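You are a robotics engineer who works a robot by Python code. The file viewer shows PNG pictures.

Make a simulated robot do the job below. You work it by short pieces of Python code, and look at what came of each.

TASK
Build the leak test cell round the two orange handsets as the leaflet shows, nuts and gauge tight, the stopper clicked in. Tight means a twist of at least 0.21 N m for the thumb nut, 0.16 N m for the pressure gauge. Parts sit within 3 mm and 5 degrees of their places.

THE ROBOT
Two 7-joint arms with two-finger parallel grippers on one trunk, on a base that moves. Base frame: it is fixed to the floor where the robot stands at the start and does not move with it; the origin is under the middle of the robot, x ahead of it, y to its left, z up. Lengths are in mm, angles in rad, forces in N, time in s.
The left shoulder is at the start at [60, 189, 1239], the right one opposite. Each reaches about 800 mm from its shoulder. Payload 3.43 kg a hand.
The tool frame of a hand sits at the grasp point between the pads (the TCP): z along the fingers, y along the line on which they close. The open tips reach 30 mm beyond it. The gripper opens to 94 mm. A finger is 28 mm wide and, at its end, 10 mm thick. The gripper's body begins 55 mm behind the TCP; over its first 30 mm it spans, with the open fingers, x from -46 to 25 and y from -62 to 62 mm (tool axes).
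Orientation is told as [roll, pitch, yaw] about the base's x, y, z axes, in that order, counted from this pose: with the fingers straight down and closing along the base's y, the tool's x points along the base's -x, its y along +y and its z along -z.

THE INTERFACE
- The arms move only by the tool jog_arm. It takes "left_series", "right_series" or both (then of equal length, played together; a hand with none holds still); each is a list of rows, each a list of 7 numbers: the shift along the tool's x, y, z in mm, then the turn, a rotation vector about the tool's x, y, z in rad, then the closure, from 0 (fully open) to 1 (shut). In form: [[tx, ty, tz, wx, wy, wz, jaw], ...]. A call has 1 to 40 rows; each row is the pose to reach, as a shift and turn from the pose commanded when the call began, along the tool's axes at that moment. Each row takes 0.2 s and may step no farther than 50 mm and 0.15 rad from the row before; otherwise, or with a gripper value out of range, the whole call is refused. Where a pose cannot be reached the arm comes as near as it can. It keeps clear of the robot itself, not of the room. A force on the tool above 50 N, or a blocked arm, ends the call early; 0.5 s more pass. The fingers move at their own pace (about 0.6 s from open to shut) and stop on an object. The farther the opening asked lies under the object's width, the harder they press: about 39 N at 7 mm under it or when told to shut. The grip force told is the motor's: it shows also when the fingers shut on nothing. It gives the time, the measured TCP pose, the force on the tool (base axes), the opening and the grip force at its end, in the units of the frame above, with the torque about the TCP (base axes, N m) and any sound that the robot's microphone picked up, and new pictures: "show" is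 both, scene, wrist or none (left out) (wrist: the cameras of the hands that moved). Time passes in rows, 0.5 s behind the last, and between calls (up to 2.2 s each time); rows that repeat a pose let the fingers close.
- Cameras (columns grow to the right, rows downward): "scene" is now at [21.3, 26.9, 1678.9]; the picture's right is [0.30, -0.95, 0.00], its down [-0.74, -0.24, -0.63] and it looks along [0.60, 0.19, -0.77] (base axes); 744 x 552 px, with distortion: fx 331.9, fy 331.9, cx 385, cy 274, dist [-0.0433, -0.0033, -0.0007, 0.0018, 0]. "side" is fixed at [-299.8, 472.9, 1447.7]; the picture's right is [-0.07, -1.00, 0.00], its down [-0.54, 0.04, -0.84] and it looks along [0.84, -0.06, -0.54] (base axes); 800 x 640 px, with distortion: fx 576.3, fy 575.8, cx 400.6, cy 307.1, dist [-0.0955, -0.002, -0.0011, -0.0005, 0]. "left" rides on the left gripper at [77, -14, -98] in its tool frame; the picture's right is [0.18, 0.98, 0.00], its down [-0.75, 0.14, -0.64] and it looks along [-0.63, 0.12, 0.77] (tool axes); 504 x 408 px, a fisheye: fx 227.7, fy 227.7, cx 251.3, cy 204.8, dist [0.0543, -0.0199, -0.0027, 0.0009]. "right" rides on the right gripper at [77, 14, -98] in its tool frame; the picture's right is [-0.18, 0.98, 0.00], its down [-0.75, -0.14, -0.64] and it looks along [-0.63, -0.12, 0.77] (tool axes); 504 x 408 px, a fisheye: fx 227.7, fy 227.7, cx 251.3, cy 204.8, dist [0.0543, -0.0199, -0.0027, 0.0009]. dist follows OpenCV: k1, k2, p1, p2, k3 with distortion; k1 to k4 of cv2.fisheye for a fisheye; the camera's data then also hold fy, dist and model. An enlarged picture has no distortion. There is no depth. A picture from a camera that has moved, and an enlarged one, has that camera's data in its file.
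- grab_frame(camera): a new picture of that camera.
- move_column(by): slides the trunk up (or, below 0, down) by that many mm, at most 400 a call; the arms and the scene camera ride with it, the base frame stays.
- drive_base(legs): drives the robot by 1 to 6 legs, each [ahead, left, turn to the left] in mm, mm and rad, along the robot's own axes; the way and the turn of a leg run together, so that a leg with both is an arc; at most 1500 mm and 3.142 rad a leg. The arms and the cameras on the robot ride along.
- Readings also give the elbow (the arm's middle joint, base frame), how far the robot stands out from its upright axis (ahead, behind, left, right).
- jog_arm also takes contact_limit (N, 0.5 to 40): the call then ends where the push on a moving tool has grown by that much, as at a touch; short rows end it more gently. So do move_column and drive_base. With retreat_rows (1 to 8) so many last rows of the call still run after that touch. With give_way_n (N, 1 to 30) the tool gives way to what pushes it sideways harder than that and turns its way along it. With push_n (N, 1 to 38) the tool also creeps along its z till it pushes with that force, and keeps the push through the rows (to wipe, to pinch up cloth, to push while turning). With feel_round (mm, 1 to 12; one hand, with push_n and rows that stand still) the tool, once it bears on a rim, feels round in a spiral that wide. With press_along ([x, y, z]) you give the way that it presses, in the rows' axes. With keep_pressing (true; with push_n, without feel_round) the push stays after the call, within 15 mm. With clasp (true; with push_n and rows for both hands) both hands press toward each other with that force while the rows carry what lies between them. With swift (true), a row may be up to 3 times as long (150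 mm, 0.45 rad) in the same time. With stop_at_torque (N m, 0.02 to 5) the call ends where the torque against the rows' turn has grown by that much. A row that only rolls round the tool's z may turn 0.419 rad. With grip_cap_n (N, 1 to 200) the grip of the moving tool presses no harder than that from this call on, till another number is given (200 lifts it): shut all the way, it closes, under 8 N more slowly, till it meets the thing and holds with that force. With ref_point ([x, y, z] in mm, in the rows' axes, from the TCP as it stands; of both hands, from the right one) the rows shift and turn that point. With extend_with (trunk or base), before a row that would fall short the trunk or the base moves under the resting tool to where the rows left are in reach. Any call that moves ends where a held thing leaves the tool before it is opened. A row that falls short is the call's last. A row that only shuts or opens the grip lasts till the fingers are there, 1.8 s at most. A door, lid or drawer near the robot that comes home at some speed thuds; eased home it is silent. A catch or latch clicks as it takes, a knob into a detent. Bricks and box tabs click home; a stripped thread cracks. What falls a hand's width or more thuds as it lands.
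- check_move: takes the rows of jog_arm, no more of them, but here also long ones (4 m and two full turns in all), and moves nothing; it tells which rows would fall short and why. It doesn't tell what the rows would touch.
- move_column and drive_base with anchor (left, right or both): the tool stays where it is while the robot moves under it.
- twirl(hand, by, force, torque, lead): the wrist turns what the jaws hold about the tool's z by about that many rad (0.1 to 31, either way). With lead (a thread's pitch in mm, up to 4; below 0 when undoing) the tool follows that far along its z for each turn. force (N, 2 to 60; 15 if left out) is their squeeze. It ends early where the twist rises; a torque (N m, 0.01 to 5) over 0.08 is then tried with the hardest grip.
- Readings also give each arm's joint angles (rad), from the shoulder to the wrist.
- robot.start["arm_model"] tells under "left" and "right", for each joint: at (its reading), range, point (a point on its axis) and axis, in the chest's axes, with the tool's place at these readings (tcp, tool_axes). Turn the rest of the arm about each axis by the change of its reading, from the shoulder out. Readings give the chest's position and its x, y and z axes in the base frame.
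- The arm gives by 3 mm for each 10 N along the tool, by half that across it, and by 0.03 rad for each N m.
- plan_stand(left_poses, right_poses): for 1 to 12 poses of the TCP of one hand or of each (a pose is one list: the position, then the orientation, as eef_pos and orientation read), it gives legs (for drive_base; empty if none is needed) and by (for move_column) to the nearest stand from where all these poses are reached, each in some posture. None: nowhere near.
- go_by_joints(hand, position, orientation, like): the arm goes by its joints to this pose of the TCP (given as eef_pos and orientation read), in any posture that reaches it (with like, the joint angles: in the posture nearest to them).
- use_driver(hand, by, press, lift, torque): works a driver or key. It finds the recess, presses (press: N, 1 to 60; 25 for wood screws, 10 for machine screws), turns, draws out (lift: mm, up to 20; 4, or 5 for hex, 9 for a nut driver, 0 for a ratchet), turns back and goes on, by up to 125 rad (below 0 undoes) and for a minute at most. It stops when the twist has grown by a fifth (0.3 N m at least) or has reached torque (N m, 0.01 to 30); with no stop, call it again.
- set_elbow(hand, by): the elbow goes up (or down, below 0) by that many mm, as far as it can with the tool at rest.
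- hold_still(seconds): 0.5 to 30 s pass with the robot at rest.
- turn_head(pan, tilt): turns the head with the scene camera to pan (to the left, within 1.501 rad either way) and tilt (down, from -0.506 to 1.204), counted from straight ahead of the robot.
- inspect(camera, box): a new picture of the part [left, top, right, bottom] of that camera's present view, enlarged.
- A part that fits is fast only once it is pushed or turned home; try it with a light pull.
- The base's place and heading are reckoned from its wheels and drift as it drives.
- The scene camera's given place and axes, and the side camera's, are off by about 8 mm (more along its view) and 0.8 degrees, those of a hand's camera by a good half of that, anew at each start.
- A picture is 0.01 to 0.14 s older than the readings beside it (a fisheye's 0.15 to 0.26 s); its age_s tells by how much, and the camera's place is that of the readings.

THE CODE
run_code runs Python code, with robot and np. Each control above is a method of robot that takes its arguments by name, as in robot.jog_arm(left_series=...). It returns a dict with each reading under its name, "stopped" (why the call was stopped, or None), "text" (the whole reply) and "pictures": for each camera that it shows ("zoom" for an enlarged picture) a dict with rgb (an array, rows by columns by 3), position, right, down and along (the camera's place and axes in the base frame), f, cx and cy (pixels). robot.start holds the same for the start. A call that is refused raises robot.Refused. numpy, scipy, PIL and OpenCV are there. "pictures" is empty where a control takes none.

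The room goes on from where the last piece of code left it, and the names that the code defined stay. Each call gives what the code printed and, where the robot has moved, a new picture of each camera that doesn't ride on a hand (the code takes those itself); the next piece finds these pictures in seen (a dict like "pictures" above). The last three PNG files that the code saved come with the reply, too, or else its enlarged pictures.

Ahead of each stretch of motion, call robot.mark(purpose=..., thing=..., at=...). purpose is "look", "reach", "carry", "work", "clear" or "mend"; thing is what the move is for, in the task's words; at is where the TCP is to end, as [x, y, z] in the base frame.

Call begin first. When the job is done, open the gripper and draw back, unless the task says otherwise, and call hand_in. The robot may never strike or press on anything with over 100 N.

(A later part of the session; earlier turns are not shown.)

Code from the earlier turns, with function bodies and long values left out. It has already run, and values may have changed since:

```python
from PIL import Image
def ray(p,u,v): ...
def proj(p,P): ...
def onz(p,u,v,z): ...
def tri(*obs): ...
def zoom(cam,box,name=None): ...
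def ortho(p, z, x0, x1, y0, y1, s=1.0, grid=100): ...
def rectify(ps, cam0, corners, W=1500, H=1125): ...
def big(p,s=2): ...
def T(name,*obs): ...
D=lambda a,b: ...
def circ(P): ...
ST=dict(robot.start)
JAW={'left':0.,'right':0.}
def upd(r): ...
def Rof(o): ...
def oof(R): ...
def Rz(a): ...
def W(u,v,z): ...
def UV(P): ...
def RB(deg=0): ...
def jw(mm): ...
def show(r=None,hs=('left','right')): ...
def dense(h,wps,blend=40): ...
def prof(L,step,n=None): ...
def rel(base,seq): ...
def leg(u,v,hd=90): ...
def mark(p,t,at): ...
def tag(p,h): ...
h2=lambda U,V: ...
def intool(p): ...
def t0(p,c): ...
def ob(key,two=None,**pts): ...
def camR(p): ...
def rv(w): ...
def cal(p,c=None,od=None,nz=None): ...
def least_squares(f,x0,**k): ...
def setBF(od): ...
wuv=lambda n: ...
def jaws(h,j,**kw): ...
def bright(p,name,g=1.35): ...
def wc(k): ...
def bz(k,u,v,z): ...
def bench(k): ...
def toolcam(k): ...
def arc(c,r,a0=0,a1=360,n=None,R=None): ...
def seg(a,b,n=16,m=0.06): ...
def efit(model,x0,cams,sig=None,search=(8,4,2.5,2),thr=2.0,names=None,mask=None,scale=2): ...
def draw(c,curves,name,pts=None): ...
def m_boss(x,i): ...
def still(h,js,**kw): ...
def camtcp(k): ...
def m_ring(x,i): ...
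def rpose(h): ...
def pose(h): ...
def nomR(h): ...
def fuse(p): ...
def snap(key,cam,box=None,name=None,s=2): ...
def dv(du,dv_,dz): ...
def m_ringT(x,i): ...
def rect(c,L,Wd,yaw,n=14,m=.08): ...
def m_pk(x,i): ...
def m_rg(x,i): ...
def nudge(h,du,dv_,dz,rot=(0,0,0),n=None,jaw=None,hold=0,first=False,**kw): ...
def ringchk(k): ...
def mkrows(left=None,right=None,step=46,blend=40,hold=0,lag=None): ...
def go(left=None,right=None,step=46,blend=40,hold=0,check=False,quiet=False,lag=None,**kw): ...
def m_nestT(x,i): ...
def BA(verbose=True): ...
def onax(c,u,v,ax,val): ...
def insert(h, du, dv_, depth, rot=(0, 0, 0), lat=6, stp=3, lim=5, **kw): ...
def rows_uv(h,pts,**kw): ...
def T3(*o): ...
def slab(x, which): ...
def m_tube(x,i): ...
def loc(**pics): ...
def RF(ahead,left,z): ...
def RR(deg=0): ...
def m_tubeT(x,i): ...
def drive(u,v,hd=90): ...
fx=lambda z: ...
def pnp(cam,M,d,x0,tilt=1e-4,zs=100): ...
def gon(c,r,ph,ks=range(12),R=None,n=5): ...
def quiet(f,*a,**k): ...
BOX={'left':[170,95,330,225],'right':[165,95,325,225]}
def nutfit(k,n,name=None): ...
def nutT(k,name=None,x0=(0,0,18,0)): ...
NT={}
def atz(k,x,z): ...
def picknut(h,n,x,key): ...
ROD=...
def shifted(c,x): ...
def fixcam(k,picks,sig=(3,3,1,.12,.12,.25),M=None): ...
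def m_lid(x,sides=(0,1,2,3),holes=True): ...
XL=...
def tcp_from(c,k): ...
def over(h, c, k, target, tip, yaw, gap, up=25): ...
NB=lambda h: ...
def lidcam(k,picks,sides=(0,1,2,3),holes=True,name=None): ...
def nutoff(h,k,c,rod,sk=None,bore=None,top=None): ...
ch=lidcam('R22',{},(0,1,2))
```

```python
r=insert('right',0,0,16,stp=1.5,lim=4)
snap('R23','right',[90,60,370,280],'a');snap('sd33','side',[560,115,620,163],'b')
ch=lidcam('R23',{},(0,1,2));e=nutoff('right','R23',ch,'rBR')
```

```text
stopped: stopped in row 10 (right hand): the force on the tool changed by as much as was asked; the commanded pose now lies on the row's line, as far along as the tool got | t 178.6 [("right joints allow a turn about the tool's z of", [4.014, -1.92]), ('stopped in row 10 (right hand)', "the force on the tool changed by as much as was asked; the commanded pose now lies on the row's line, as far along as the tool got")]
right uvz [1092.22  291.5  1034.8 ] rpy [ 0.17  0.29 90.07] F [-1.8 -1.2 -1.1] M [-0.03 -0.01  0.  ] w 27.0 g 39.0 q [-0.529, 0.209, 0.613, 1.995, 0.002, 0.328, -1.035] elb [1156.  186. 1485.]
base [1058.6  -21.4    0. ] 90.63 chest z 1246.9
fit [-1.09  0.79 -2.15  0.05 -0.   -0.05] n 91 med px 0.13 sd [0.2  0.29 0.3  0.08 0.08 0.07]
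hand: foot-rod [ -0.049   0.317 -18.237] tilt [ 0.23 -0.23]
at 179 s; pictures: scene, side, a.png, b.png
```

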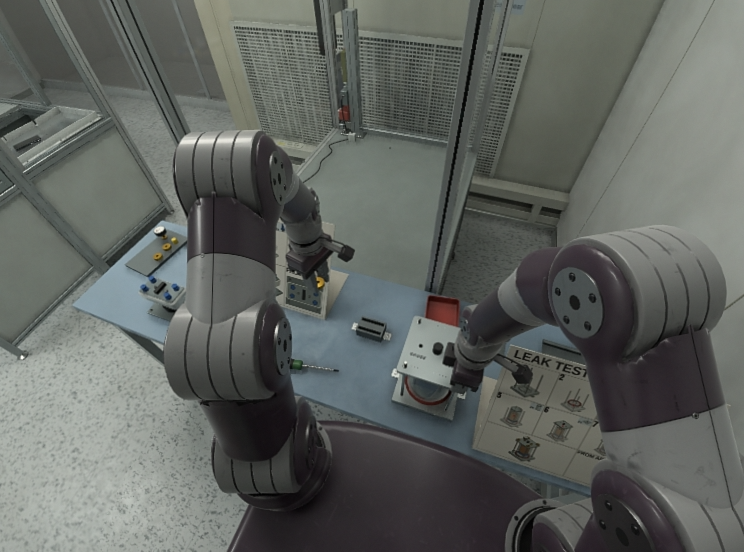

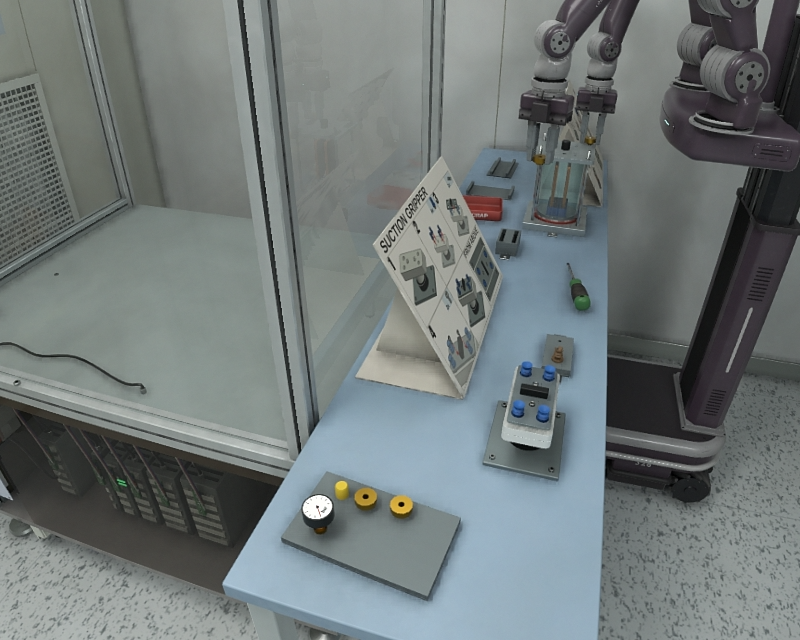

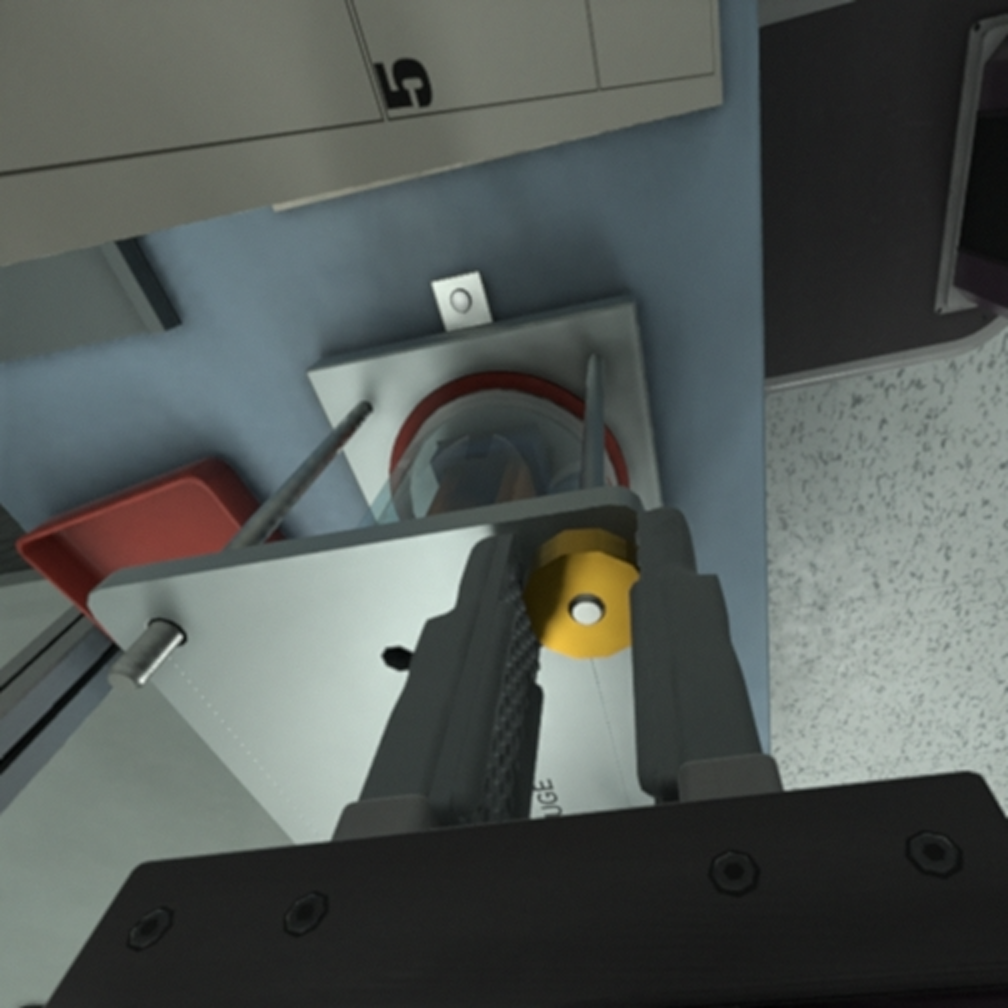

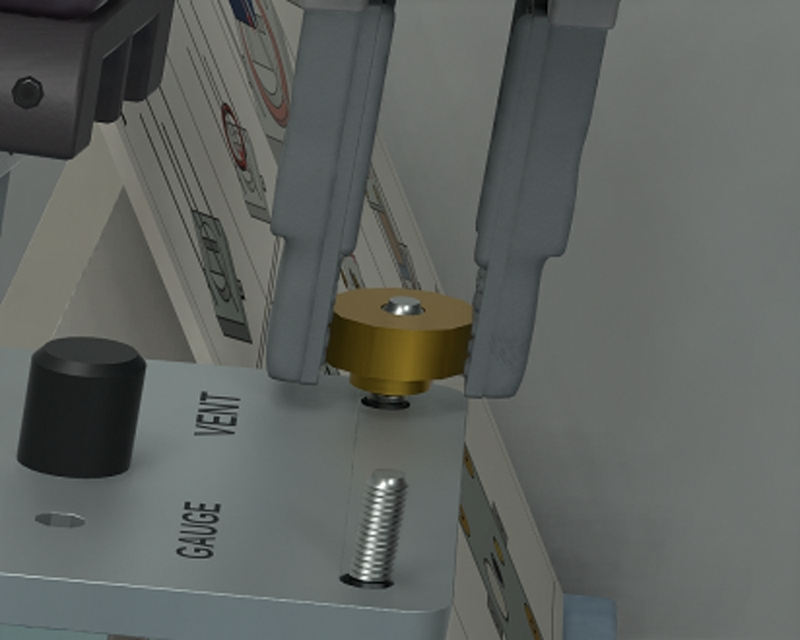

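```python
r=upd(robot.twirl(hand='right',by=25,force=15,torque=0.28,lead=1.25));show(r,['right'])
JAW['right']=jw(ST['right_grip_width'])
snap('R24','right',[90,60,370,280],'a');snap('sd34','side',[560,115,620,163],'b')
```

```text
stopped: None | t 233.6 [('left_mean force', [0.02, -0.01, -0.59]), ('right_mean force', [-0.14, 0.8, -0.49]), ('fingers rolled', 24.993), ('strokes', 9)]
right uvz [1091.64  290.21 1031.8 ] rpy [ -0.06   0.17 -83.25] F [ 0.5 -0.5  0.1] M [0.   0.02 0.01] w 42.4 g 0.1 q [-0.532, 0.229, 0.599, 2.007, 0.016, 0.307, 1.979] elb [1153.  191. 1483.]
base [1058.7  -21.4    0. ] 90.63 chest z 1247.0
at 234 s; pictures: scene, side, a.png, b.png
```

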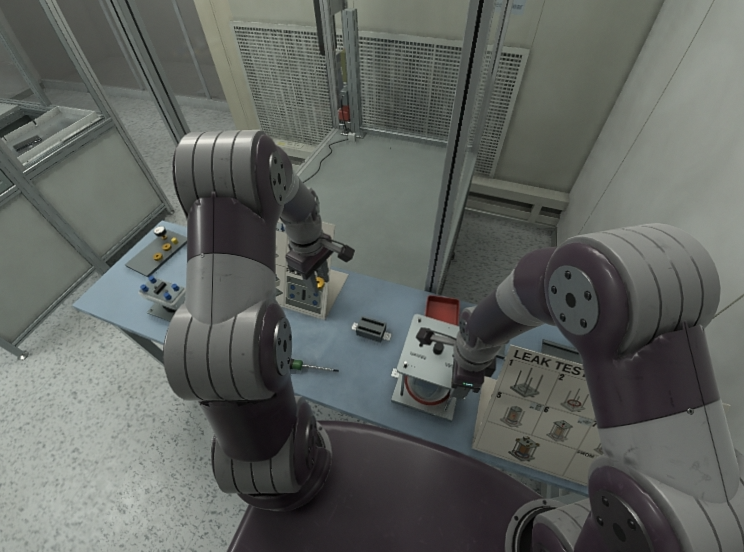

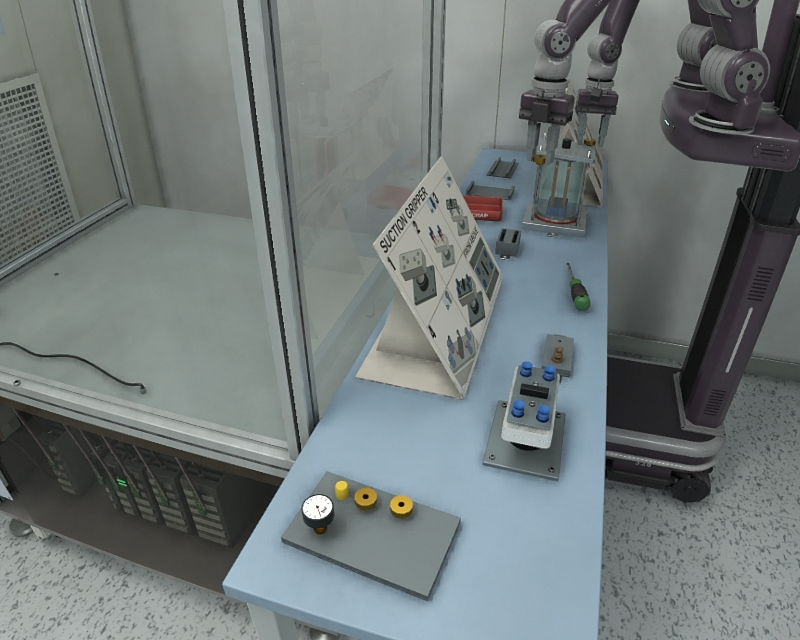

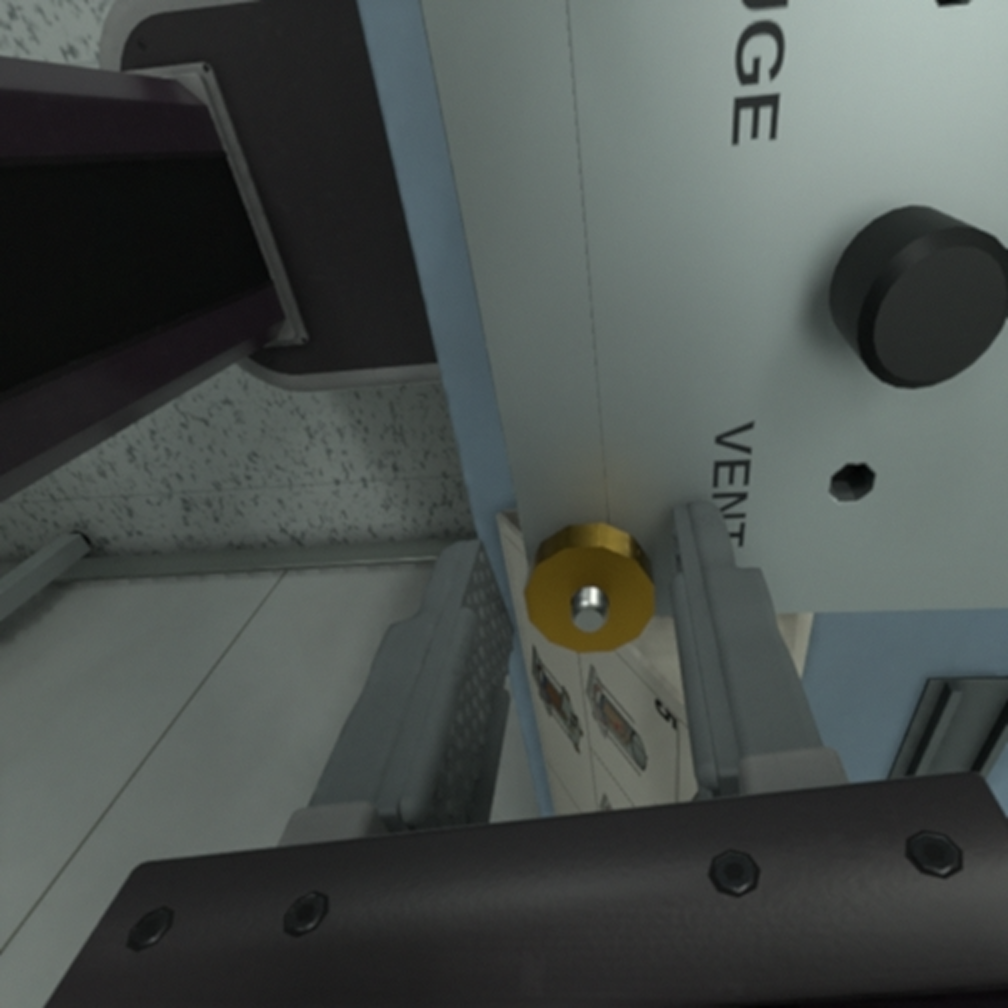

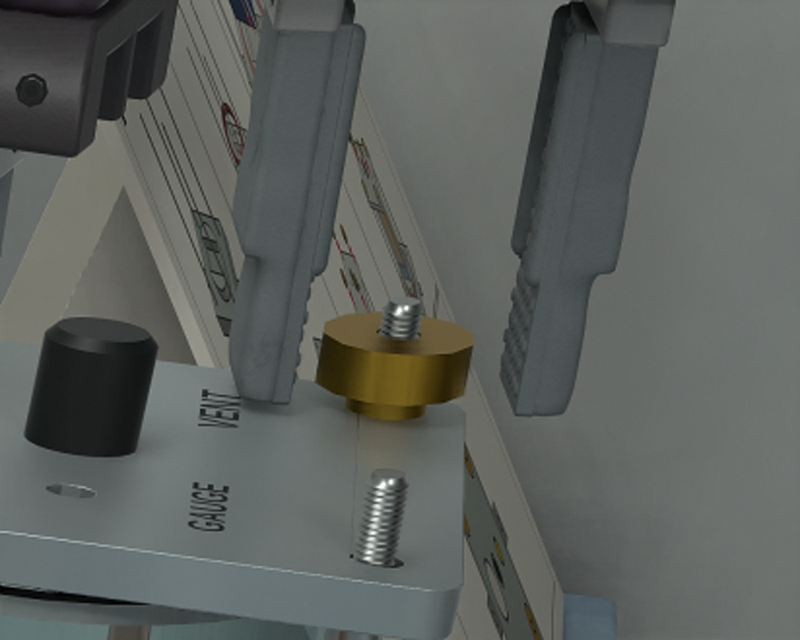

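```python
print(r['text'][-700:])
snap('sd35','side',[505,120,635,240],'a');snap('sc13','scene',[385,305,505,425],'b');snap('L31','left',None,'c')
```

```text
w: [799.6, -79.5, 1491.2]
right_eef_pos: [1100.2, -108.1, 1031.8]
right_orientation: [-0.001, 0.003, -0.24]
right_wrist_force: [0.3, -0.6, 0.1]
right_mean force: [-0.14, 0.8, -0.49]
right_ft_torque: [0.01, 0.02, 0.01]
right_grip_width: 42.4
right_grasp_force: 0.1
right_joint angles: [-0.532, 0.229, 0.599, 2.007, 0.016, 0.307, 1.979]
right_elbow: [1123.1, -222.7, 1483.0]
trunk travel left (down, up): [-819.0, 171.0]
robot x, y, heading: [960.2, -388.4, 1.224]
stands out: [471.0, 262.0, 368.0, 278.0]
chest position: [957.5, -385.2, 1247.0]
chest axes: [[0.3413, 0.9399, -0.0011], [-0.9399, 0.3413, -0.0007], [-0.0003, 0.0013, 1.0]]
head pan, tilt: [0.309, 0.883]
fingers rolled: 24.993
strokes: 9
at 234 s; pictures: a.png, b.png, c.png
```

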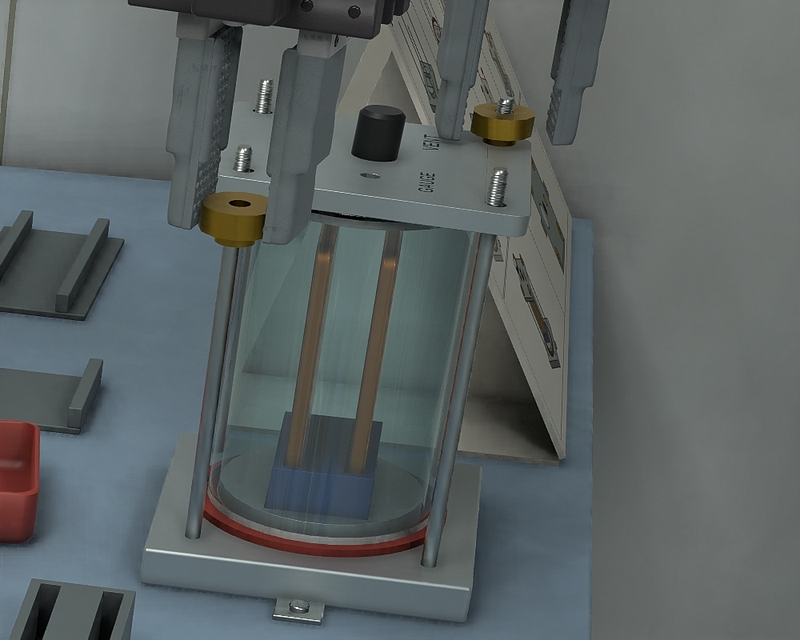

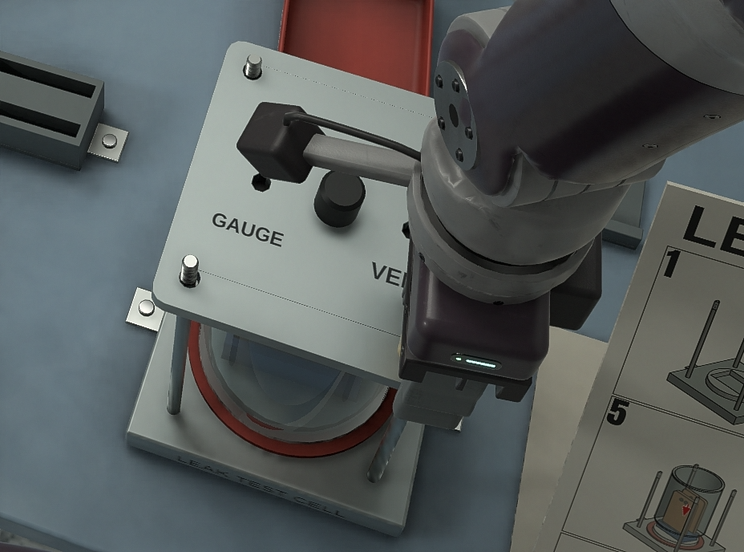

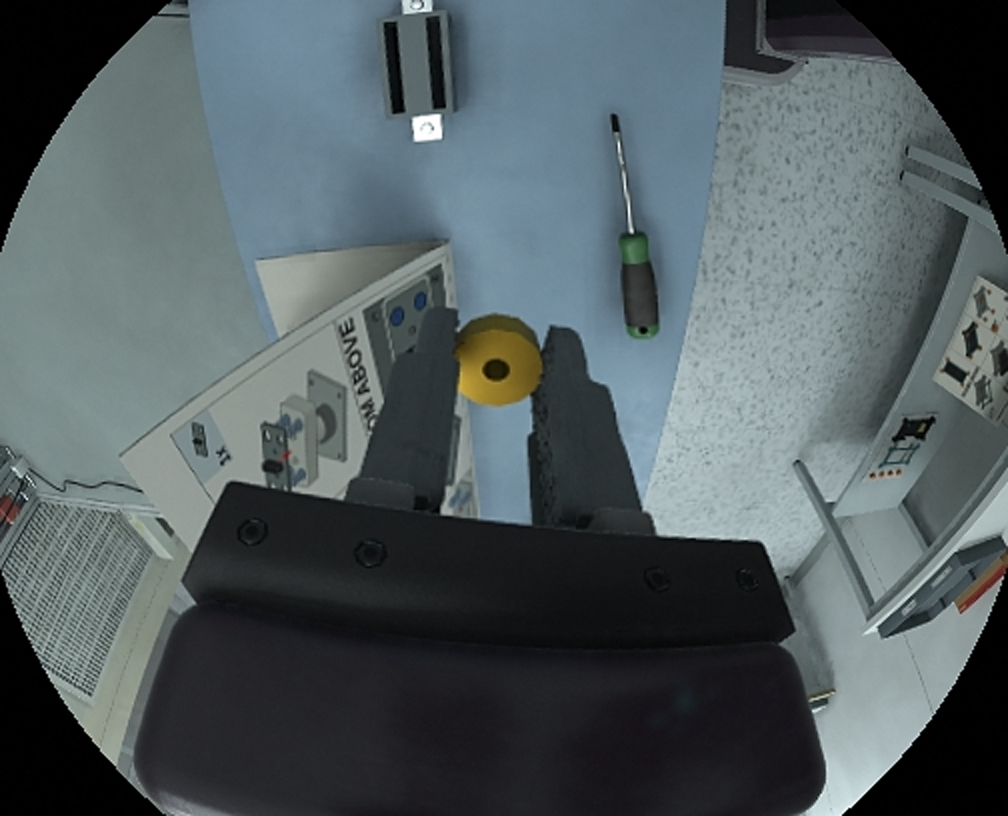

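```python
print([k for k in ST.keys()])
snap('m0','side',[560,115,620,163],'m0.png')
snap('m0s','scene',None,'m0s.png')
```

```text
['stopped', 'text', 'clock', 'left_eef_pos', 'left_orientation', 'left_wrist_force', 'left_ft_torque', 'left_grip_width', 'left_grasp_force', 'left_joint angles', 'left_elbow', 'right_eef_pos', 'right_orientation', 'right_wrist_force', 'right_ft_torque', 'right_grip_width', 'right_grasp_force', 'right_joint angles', 'right_elbow', 'trunk travel left (down, up)', 'robot x, y, heading', 'stands out', 'chest position', 'chest axes', 'head pan, tilt', 'pictures', 'arm_model', 'cut short', "left joints allow a turn about the tool's z of", "right joints allow a turn about the tool's z of", 'left_mean force', 'right_mean force', 'stopped in row 7 (left hand)', 'stopped in row 6 (left hand)', 'left hand out of reach, approached as far as the arm can', 'the left tool went since the first touch', 'stopped in row 14 (left hand)', 'stopped in row 10 (left hand)', 'stopped in row 7 (right hand)', 'stopped in row 10 (right hand)', 'fingers rolled', 'strokes']
at 234 s; pictures: m0.png.png, m0s.png.png
```

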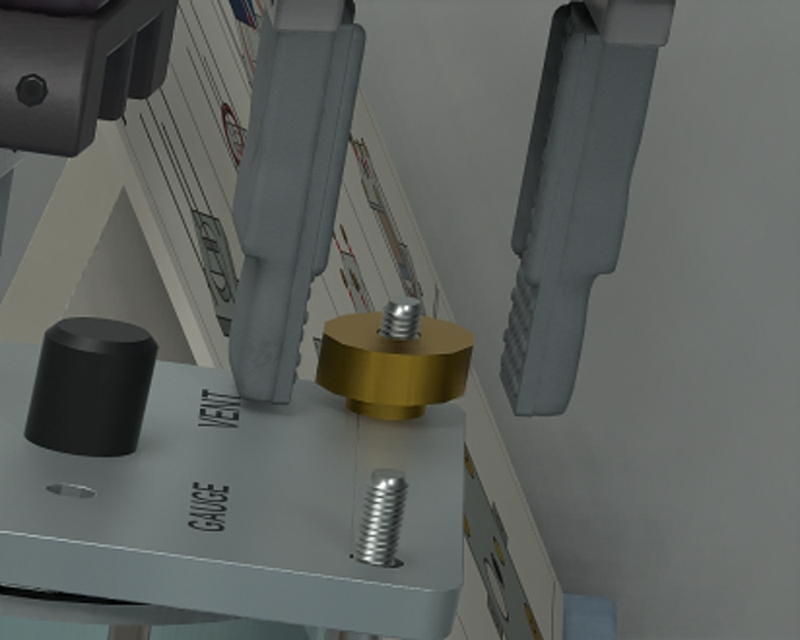

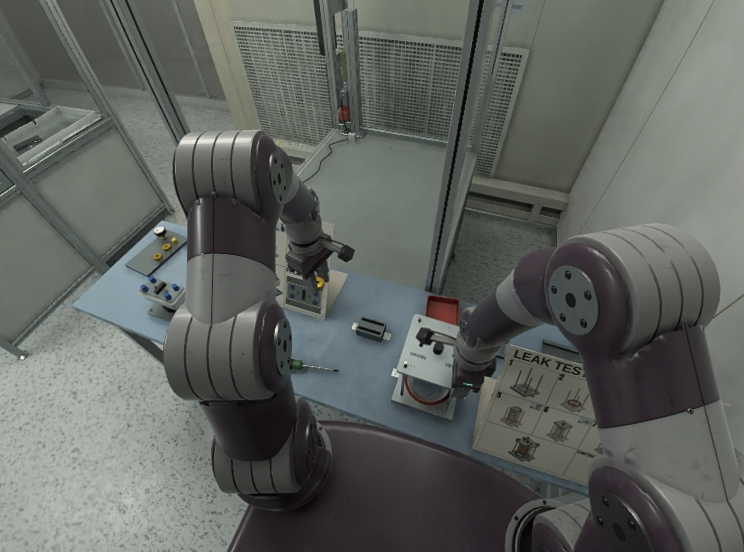

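```python
mark('mend','thumb nut',pose('right')[0]+[0,0,1.9])
r=upd(robot.twirl(hand='right',by=-9.3,force=15,lead=-1.25));JAW['right']=jw(ST['right_grip_width']);show(r,['right']);print(r['text'][-400:])
snap('m1','side',[560,115,620,163],'m1')
snap('m1w','side',[510,120,630,216],'m1w')
```

```text
stopped: None | t 252.9 [('left_mean force', [-0.51, 0.03, -0.54]), ('right_mean force', [-0.87, 0.52, -1.94]), ('fingers rolled', -9.303), ('strokes', 4)]
right uvz [1093.11  291.4  1033.9 ] rpy [ 0.74 -0.34 89.84] F [ 0.2  0.2 -1.1] M [-0.01  0.01  0.01] w 42.4 g 0.1 q [-0.524, 0.202, 0.628, 1.981, 0.038, 0.337, -1.07] elb [1156.  189. 1484.]
base [1058.6  -21.3    0. ] 90.63 chest z 1247.1
02, 0.628, 1.981, 0.038, 0.337, -1.07]
right_elbow: [1125.2, -225.3, 1483.9]
trunk travel left (down, up): [-819.0, 171.0]
robot x, y, heading: [960.2, -388.3, 1.224]
stands out: [471.0, 262.0, 368.0, 278.0]
chest position: [957.5, -385.2, 1247.1]
chest axes: [[0.3413, 0.94, -0.0012], [-0.94, 0.3413, -0.0007], [-0.0003, 0.0013, 1.0]]
head pan, tilt: [0.309, 0.883]
fingers rolled: -9.303
strokes: 4
at 253 s; pictures: scene, side, m1.png, m1w.png
```

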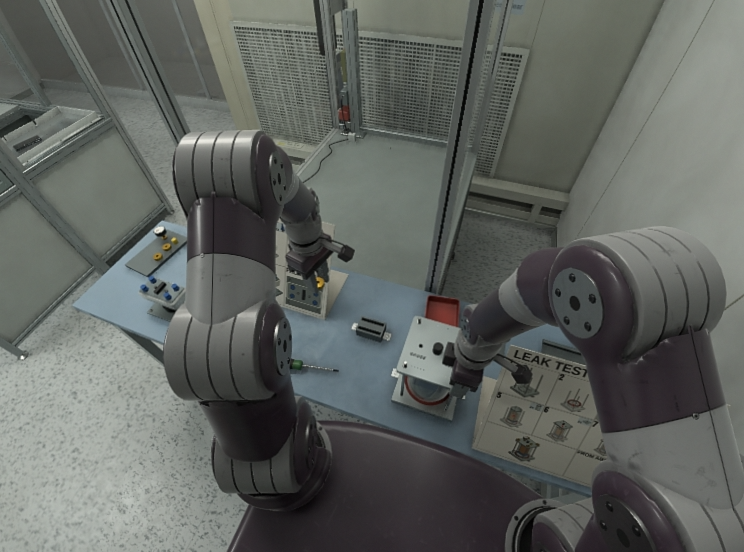

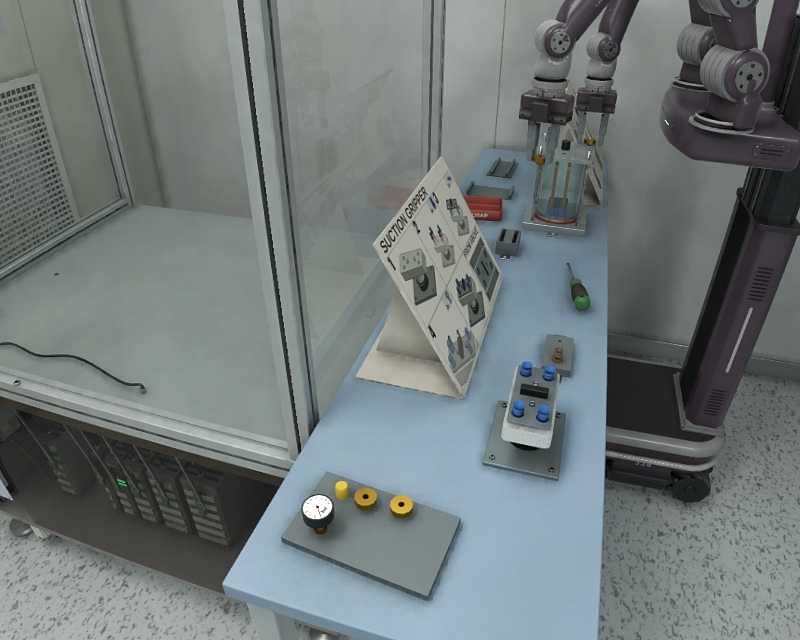

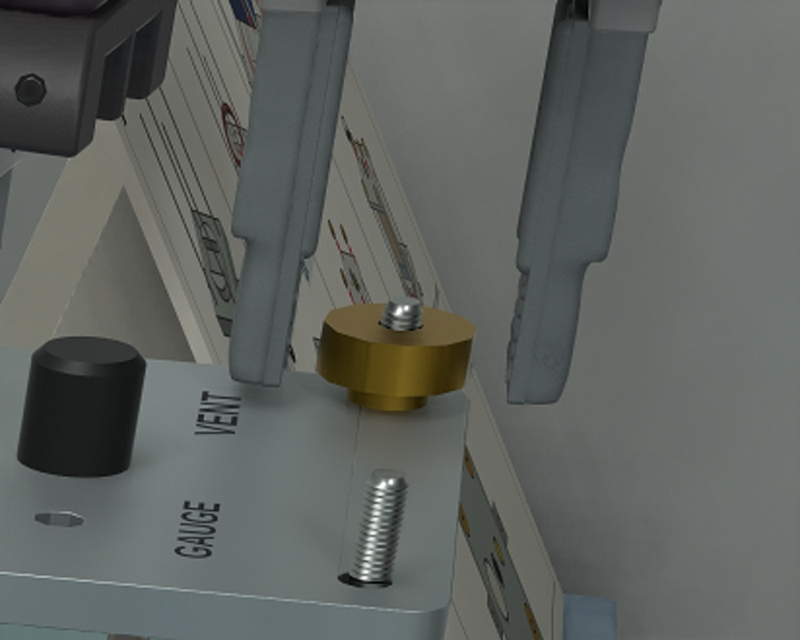

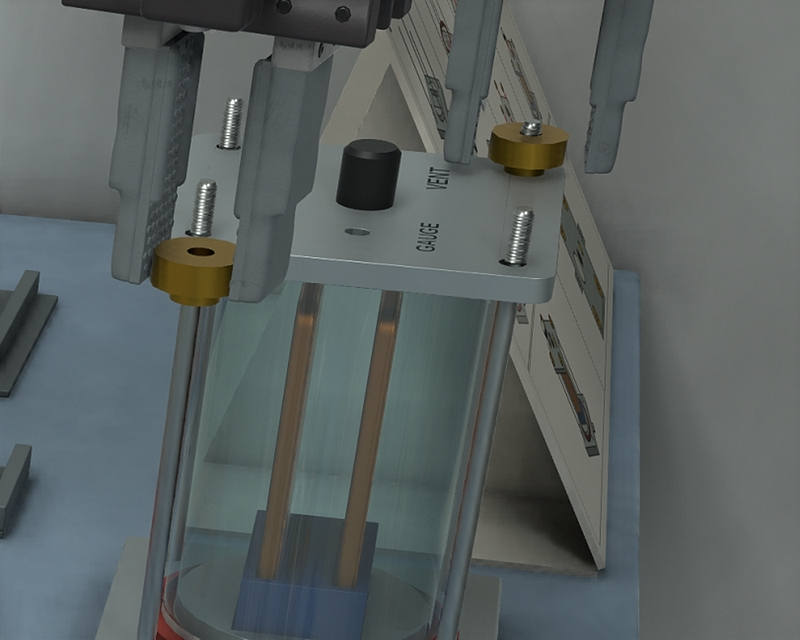

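```python
Rt=RB(77);tg=W(*(ROD['rFL']+[0,0,7]))-Rt@NB('left')
mark('carry','thumb nut',tg)
pr=UV(pose('right')[0])
L=[(W(900,404,1090),Rt),(tg+[0,0,22],),(tg,)]
Rr=[(W(pr[0],pr[1],1075),pose('right')[1]),(W(1120,300,1128),RB(65)),(W(1235,335,1132),RB(11))]
go(left=L,right=Rr,check=True)
r=go(left=L,right=Rr,step=36,blend=15,hold=2)
snap('n2a','left',None,'n2a')
c=bench('m1');print(proj(bench('m1w'),ROD['rFL']))
snap('n2s','side',[520,120,565,156],'n2s')
```

```text
least hand distance 259
13 rows; every row is in reach
least hand distance 260
stopped: None | t 257.3 [('left_mean force', [-0.02, -0.01, -0.66]), ('right_mean force', [0.04, -0.06, 0.13]), ("left joints allow a turn about the tool's z of", [4.538, -1.222]), ("right joints allow a turn about the tool's z of", [3.142, -2.793])]
left uvz [ 974.62  408.74 1059.8 ] rpy [-0.06 -0.17 77.23] F [ 0.5 -1.3  0.1] M [-0.03 -0.   -0.01] w 27.5 g 38.7 q [-0.297, 0.4, 0.461, 1.686, -0.007, 0.595, 1.641] elb [ 924.  232. 1473.]
right uvz [1234.21  334.33 1132.2 ] rpy [ 0.23  0.23 11.  ] F [-0.1 -0.1 -0.3] M [ 0.02 -0.02  0.01] w 42.4 g 0.1 q [-0.019, 0.007, 0.459, 2.028, 0.007, 0.651, -0.168] elb [1242.  144. 1533.]
base [1058.7  -21.4    0. ] 90.63 chest z 1246.2
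[[206.817 183.882]]
at 257 s; pictures: scene, side, n2a.png, n2s.png
```

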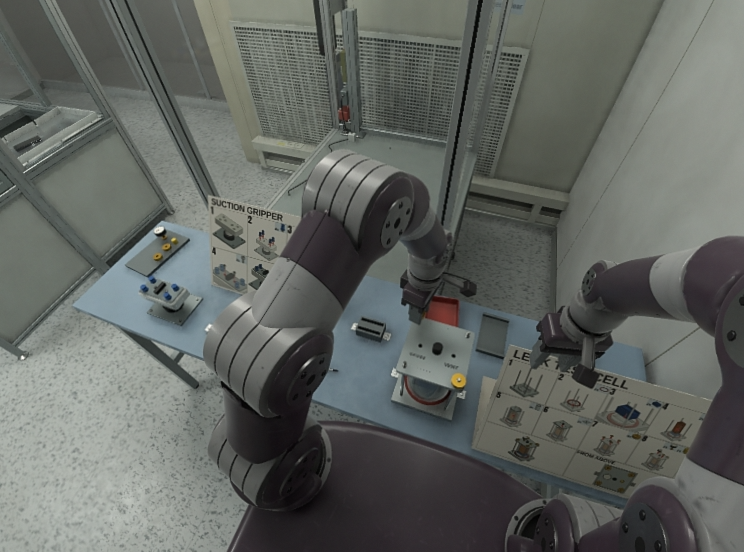

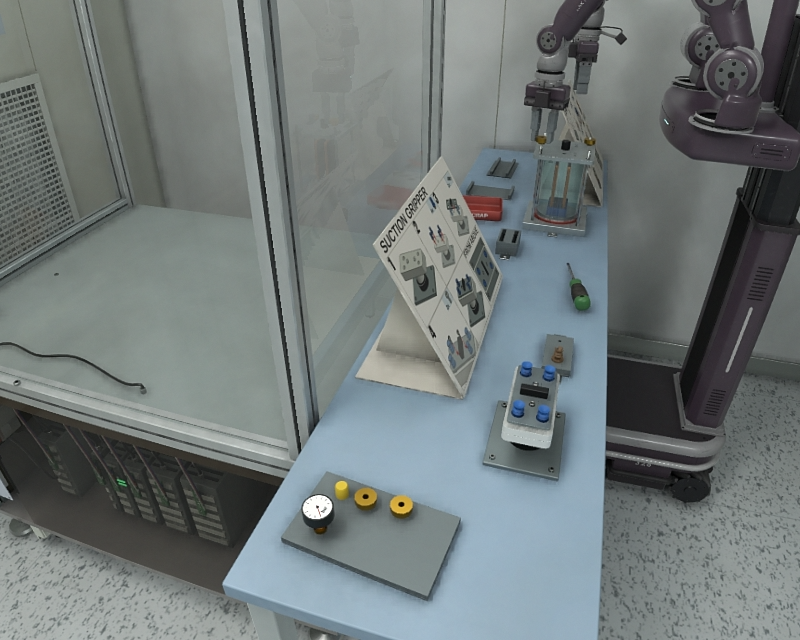

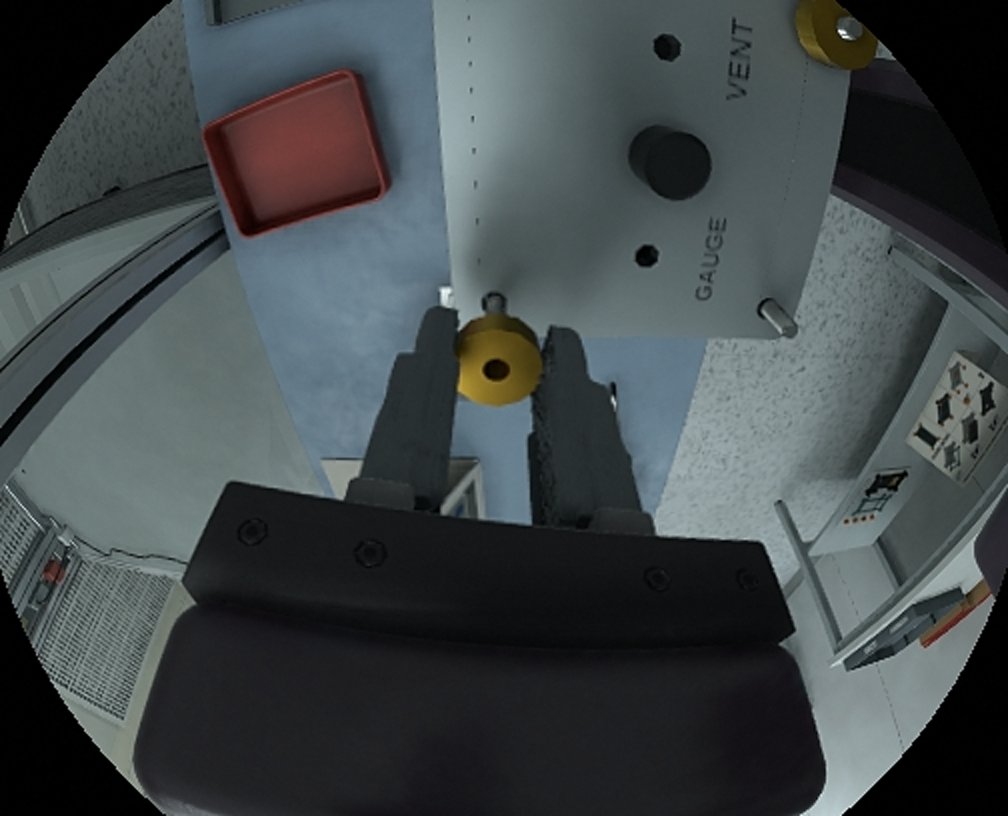

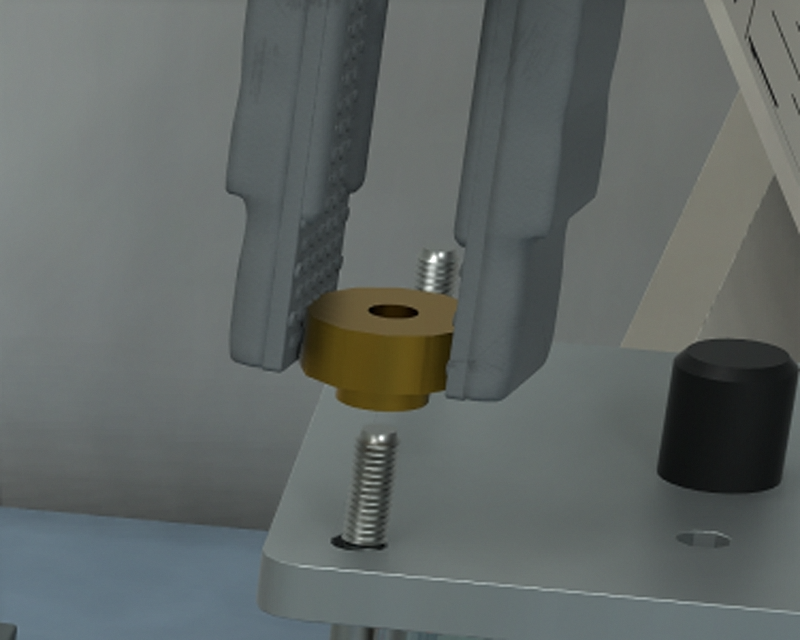

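```python
snap('n2z','left',BOX['left'],'n2z');NT['left']=nutT('n2z',['n2zf'],x0=NT['left'])
c=lidcam('n2a',dict(rBR=(850,27),rFR=(789,328)),name=['n2f'])
e=nutoff('left','n2a',c,'rFL','n2s',(393.5,311),(379,431))
c0=bench('n2a');nutoff('left','n2a',c0,'rFL')
```

```text
fit [-0.26 -0.18 19.85  1.9 ] n 68 med px 0.06 sd [0.11 0.03 0.16 0.63]
fixcam [-2.26 -1.45  1.14 -0.    0.   -0.  ] [ 0.2 -0.1 -0.1  0.2]
fit [ 0.4   0.07 -2.14 -0.02  0.06  0.15] n 131 med px 0.19 sd [0.31 0.27 0.19 0.09 0.08 0.07]
hand: foot-rod [-2.867 -0.82   5.546] tilt [-0.19  0.09]
side [-2.867  0.115  6.026]
hand: foot-rod [-0.862  0.822  6.474] tilt [-0.14  0.11]
at 257 s; pictures: n2z.png, n2zf.png, n2f.png
```

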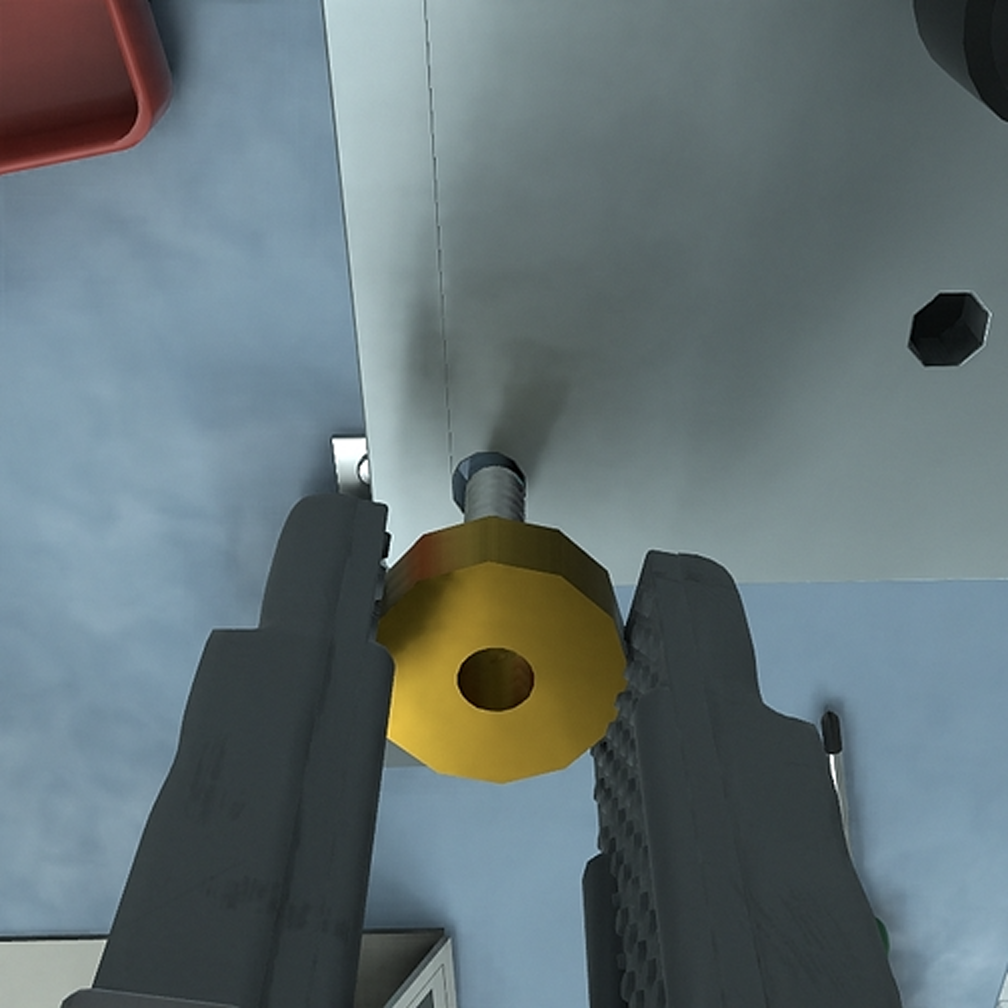

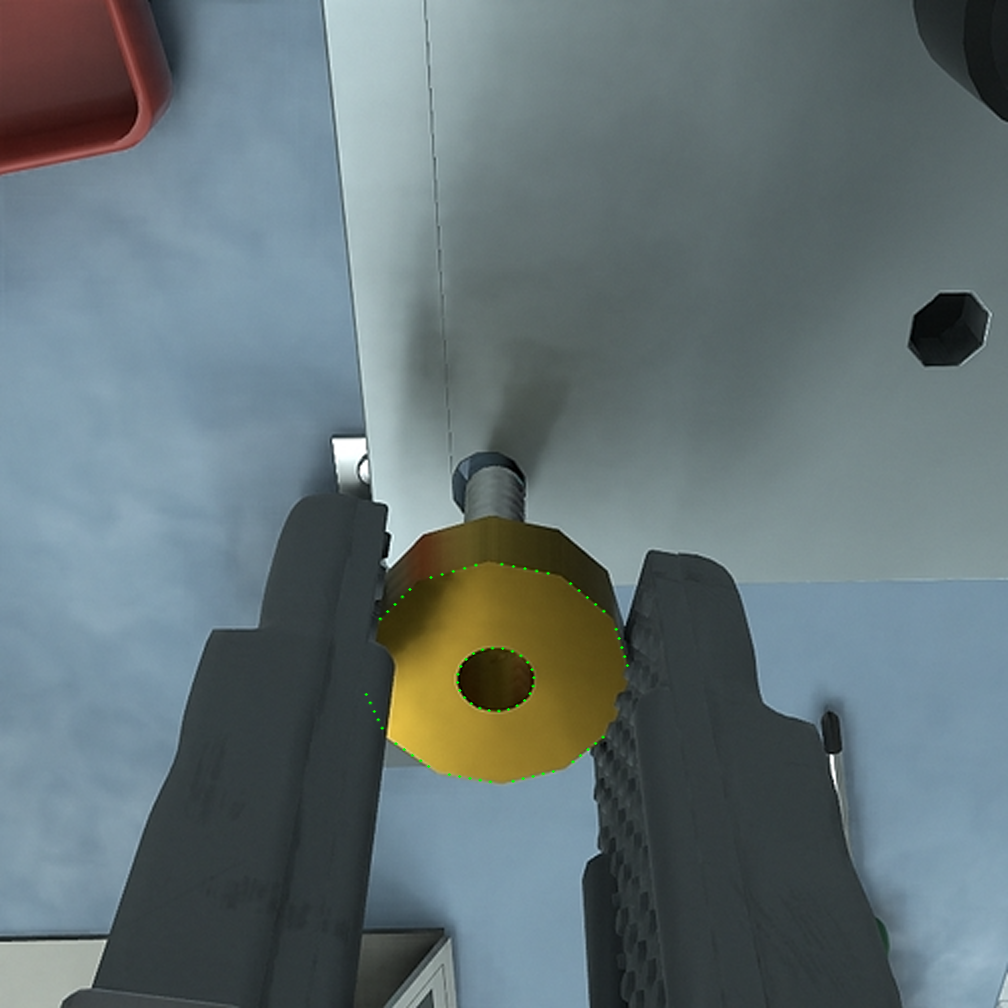

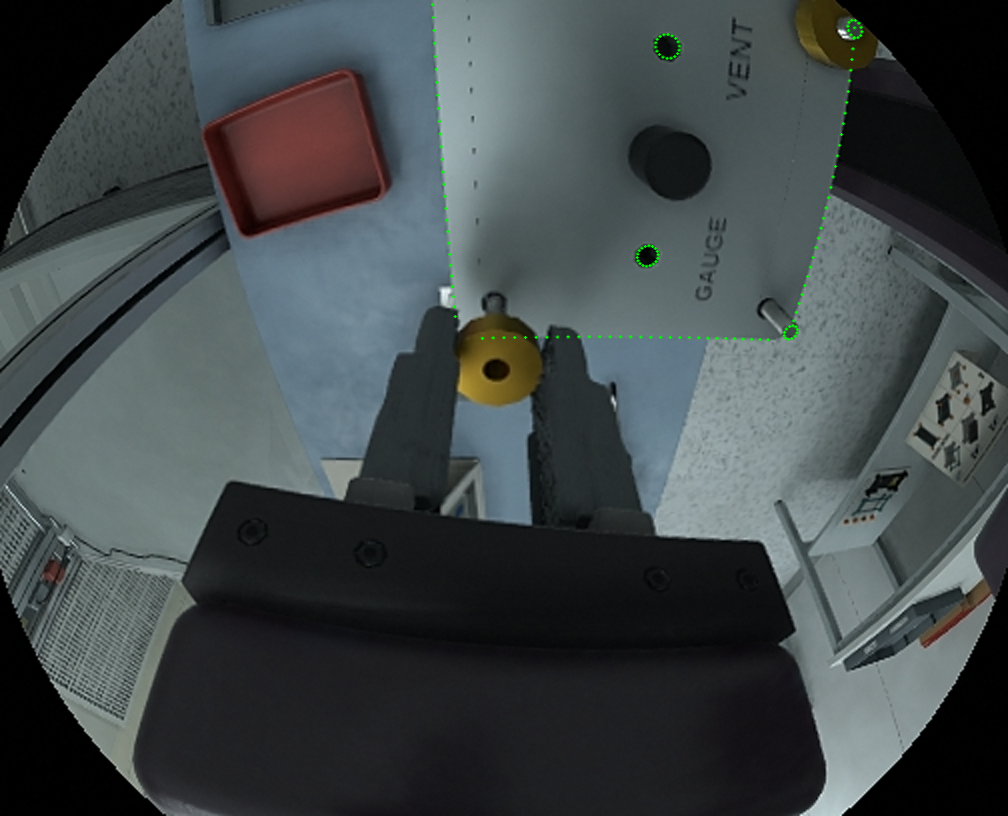

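```python
snap('n2h','scene',[385,290,475,380],'n2h')
ch=bench('n2h');print({n:proj(ch,ROD[n])[0].round(1) for n in ROD})
t,R=tcp_from(c,'n2a');print(proj(ch,[t+R@(NT['left'][:3]+[s*14.6,0,0]) for s in(-1,0,1)]))
snap('n2r','left',[360,130,420,190],'n2r')
```

```text
{'rFR': array([217.4, 440.5]), 'rBR': array([548.4, 544.9]), 'rBL': array([606.9, 255.2]), 'rFL': array([303.9, 169. ])}
[[265.993 121.611]
 [300.511 138.665]
 [335.462 155.934]]
at 257 s; pictures: n2h.png, n2r.png
```

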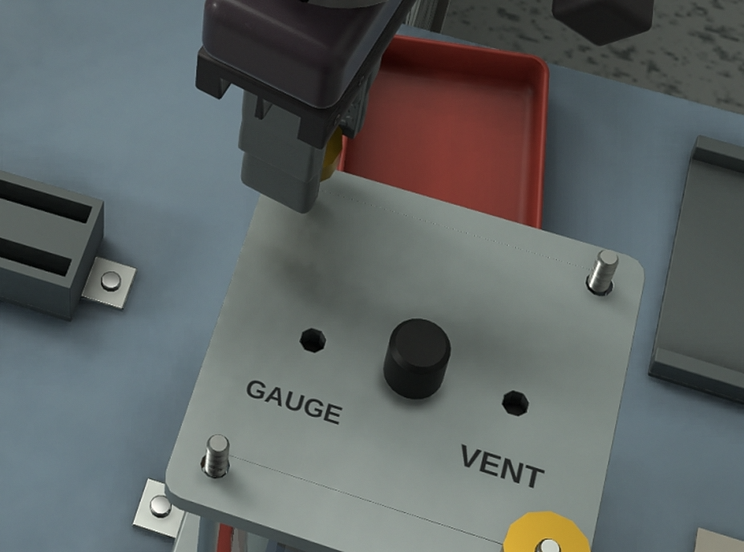

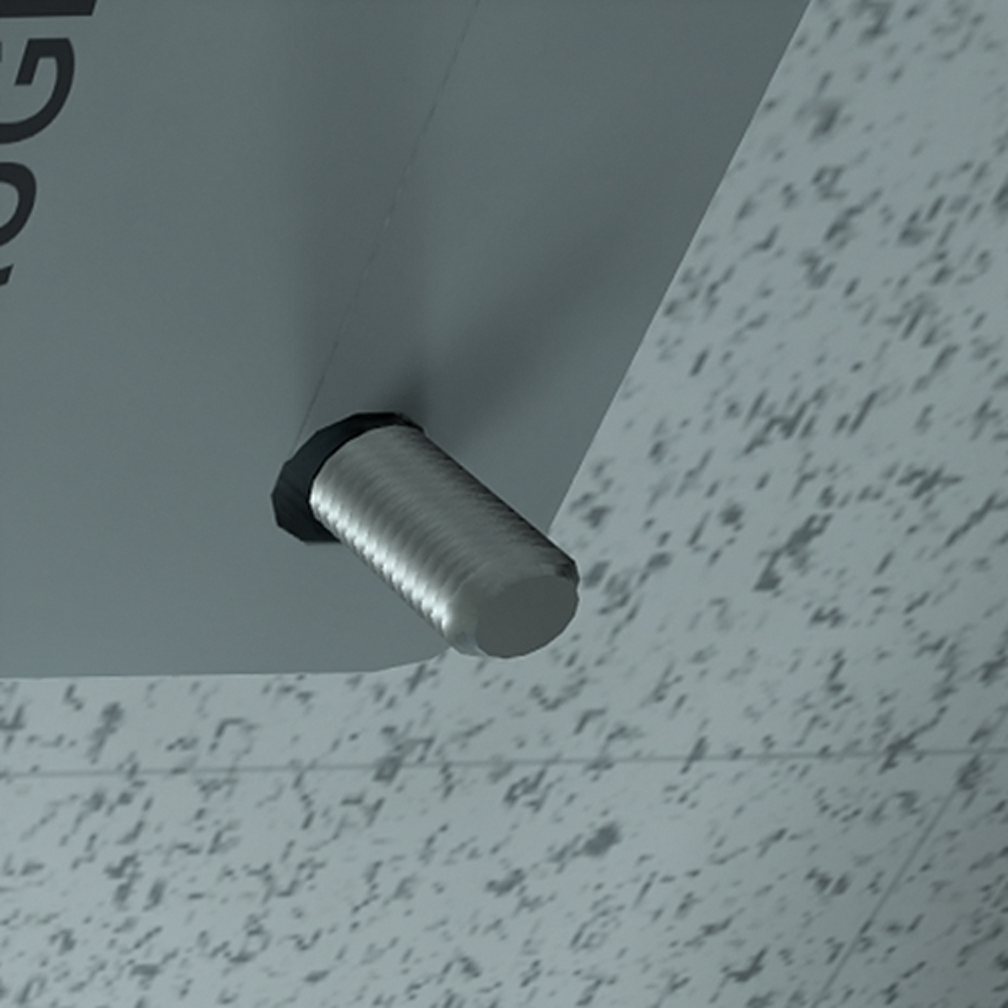

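```python
cr=bench('n2r');o,d=ray(cr,*h2(526,616));t0,R0_=tcp_from(cr,'n2r');f0=t0+R0_@NB('left')
for z in(1016,1017,1018,1019,1020):
    P=o+d*(z-o[2])/d[2];print(z,(f0+ROD['rFR']-P-ROD['rFL']).round(2))
ch=fixcam('n2h',dict(rFR=(218.5,442),rBL=(607.5,257),rBR=(549,547)))
cs=[]
for du in(-2.6,):
    cs+=gon(ROD['rFL']+[du,0,6+15.8],14.58,77+90-1.9)+gon(ROD['rFL']+[du,0,6+5.8],14.58,77+90-1.9)
im=Image.fromarray(ch['rgb']).crop((240,90,380,230)).resize((980,980),Image.BICUBIC)
from PIL import ImageDraw
D=ImageDraw.Draw(im)
for P in proj(ch,np.vstack(cs)):
    x,y=(P[0]+.5-240)*7,(P[1]+.5-90)*7;D.ellipse([x-1.5,y-1.5,x+1.5,y+1.5],fill=(0,255,0))
im.save('ov.png')
```

```text
1016 [-0.22  2.84  8.94]
1017 [-0.8   2.04  7.94]
1018 [-1.38  1.25  6.94]
1019 [-1.96  0.45  5.94]
1020 [-2.54 -0.34  4.94]
fixcam [-0.6  -0.09  0.51  0.03 -0.03  0.03] [-0.3  0.1  0.2  0.1  0.1 -0.2]
at 257 s; pictures: ov.png
```

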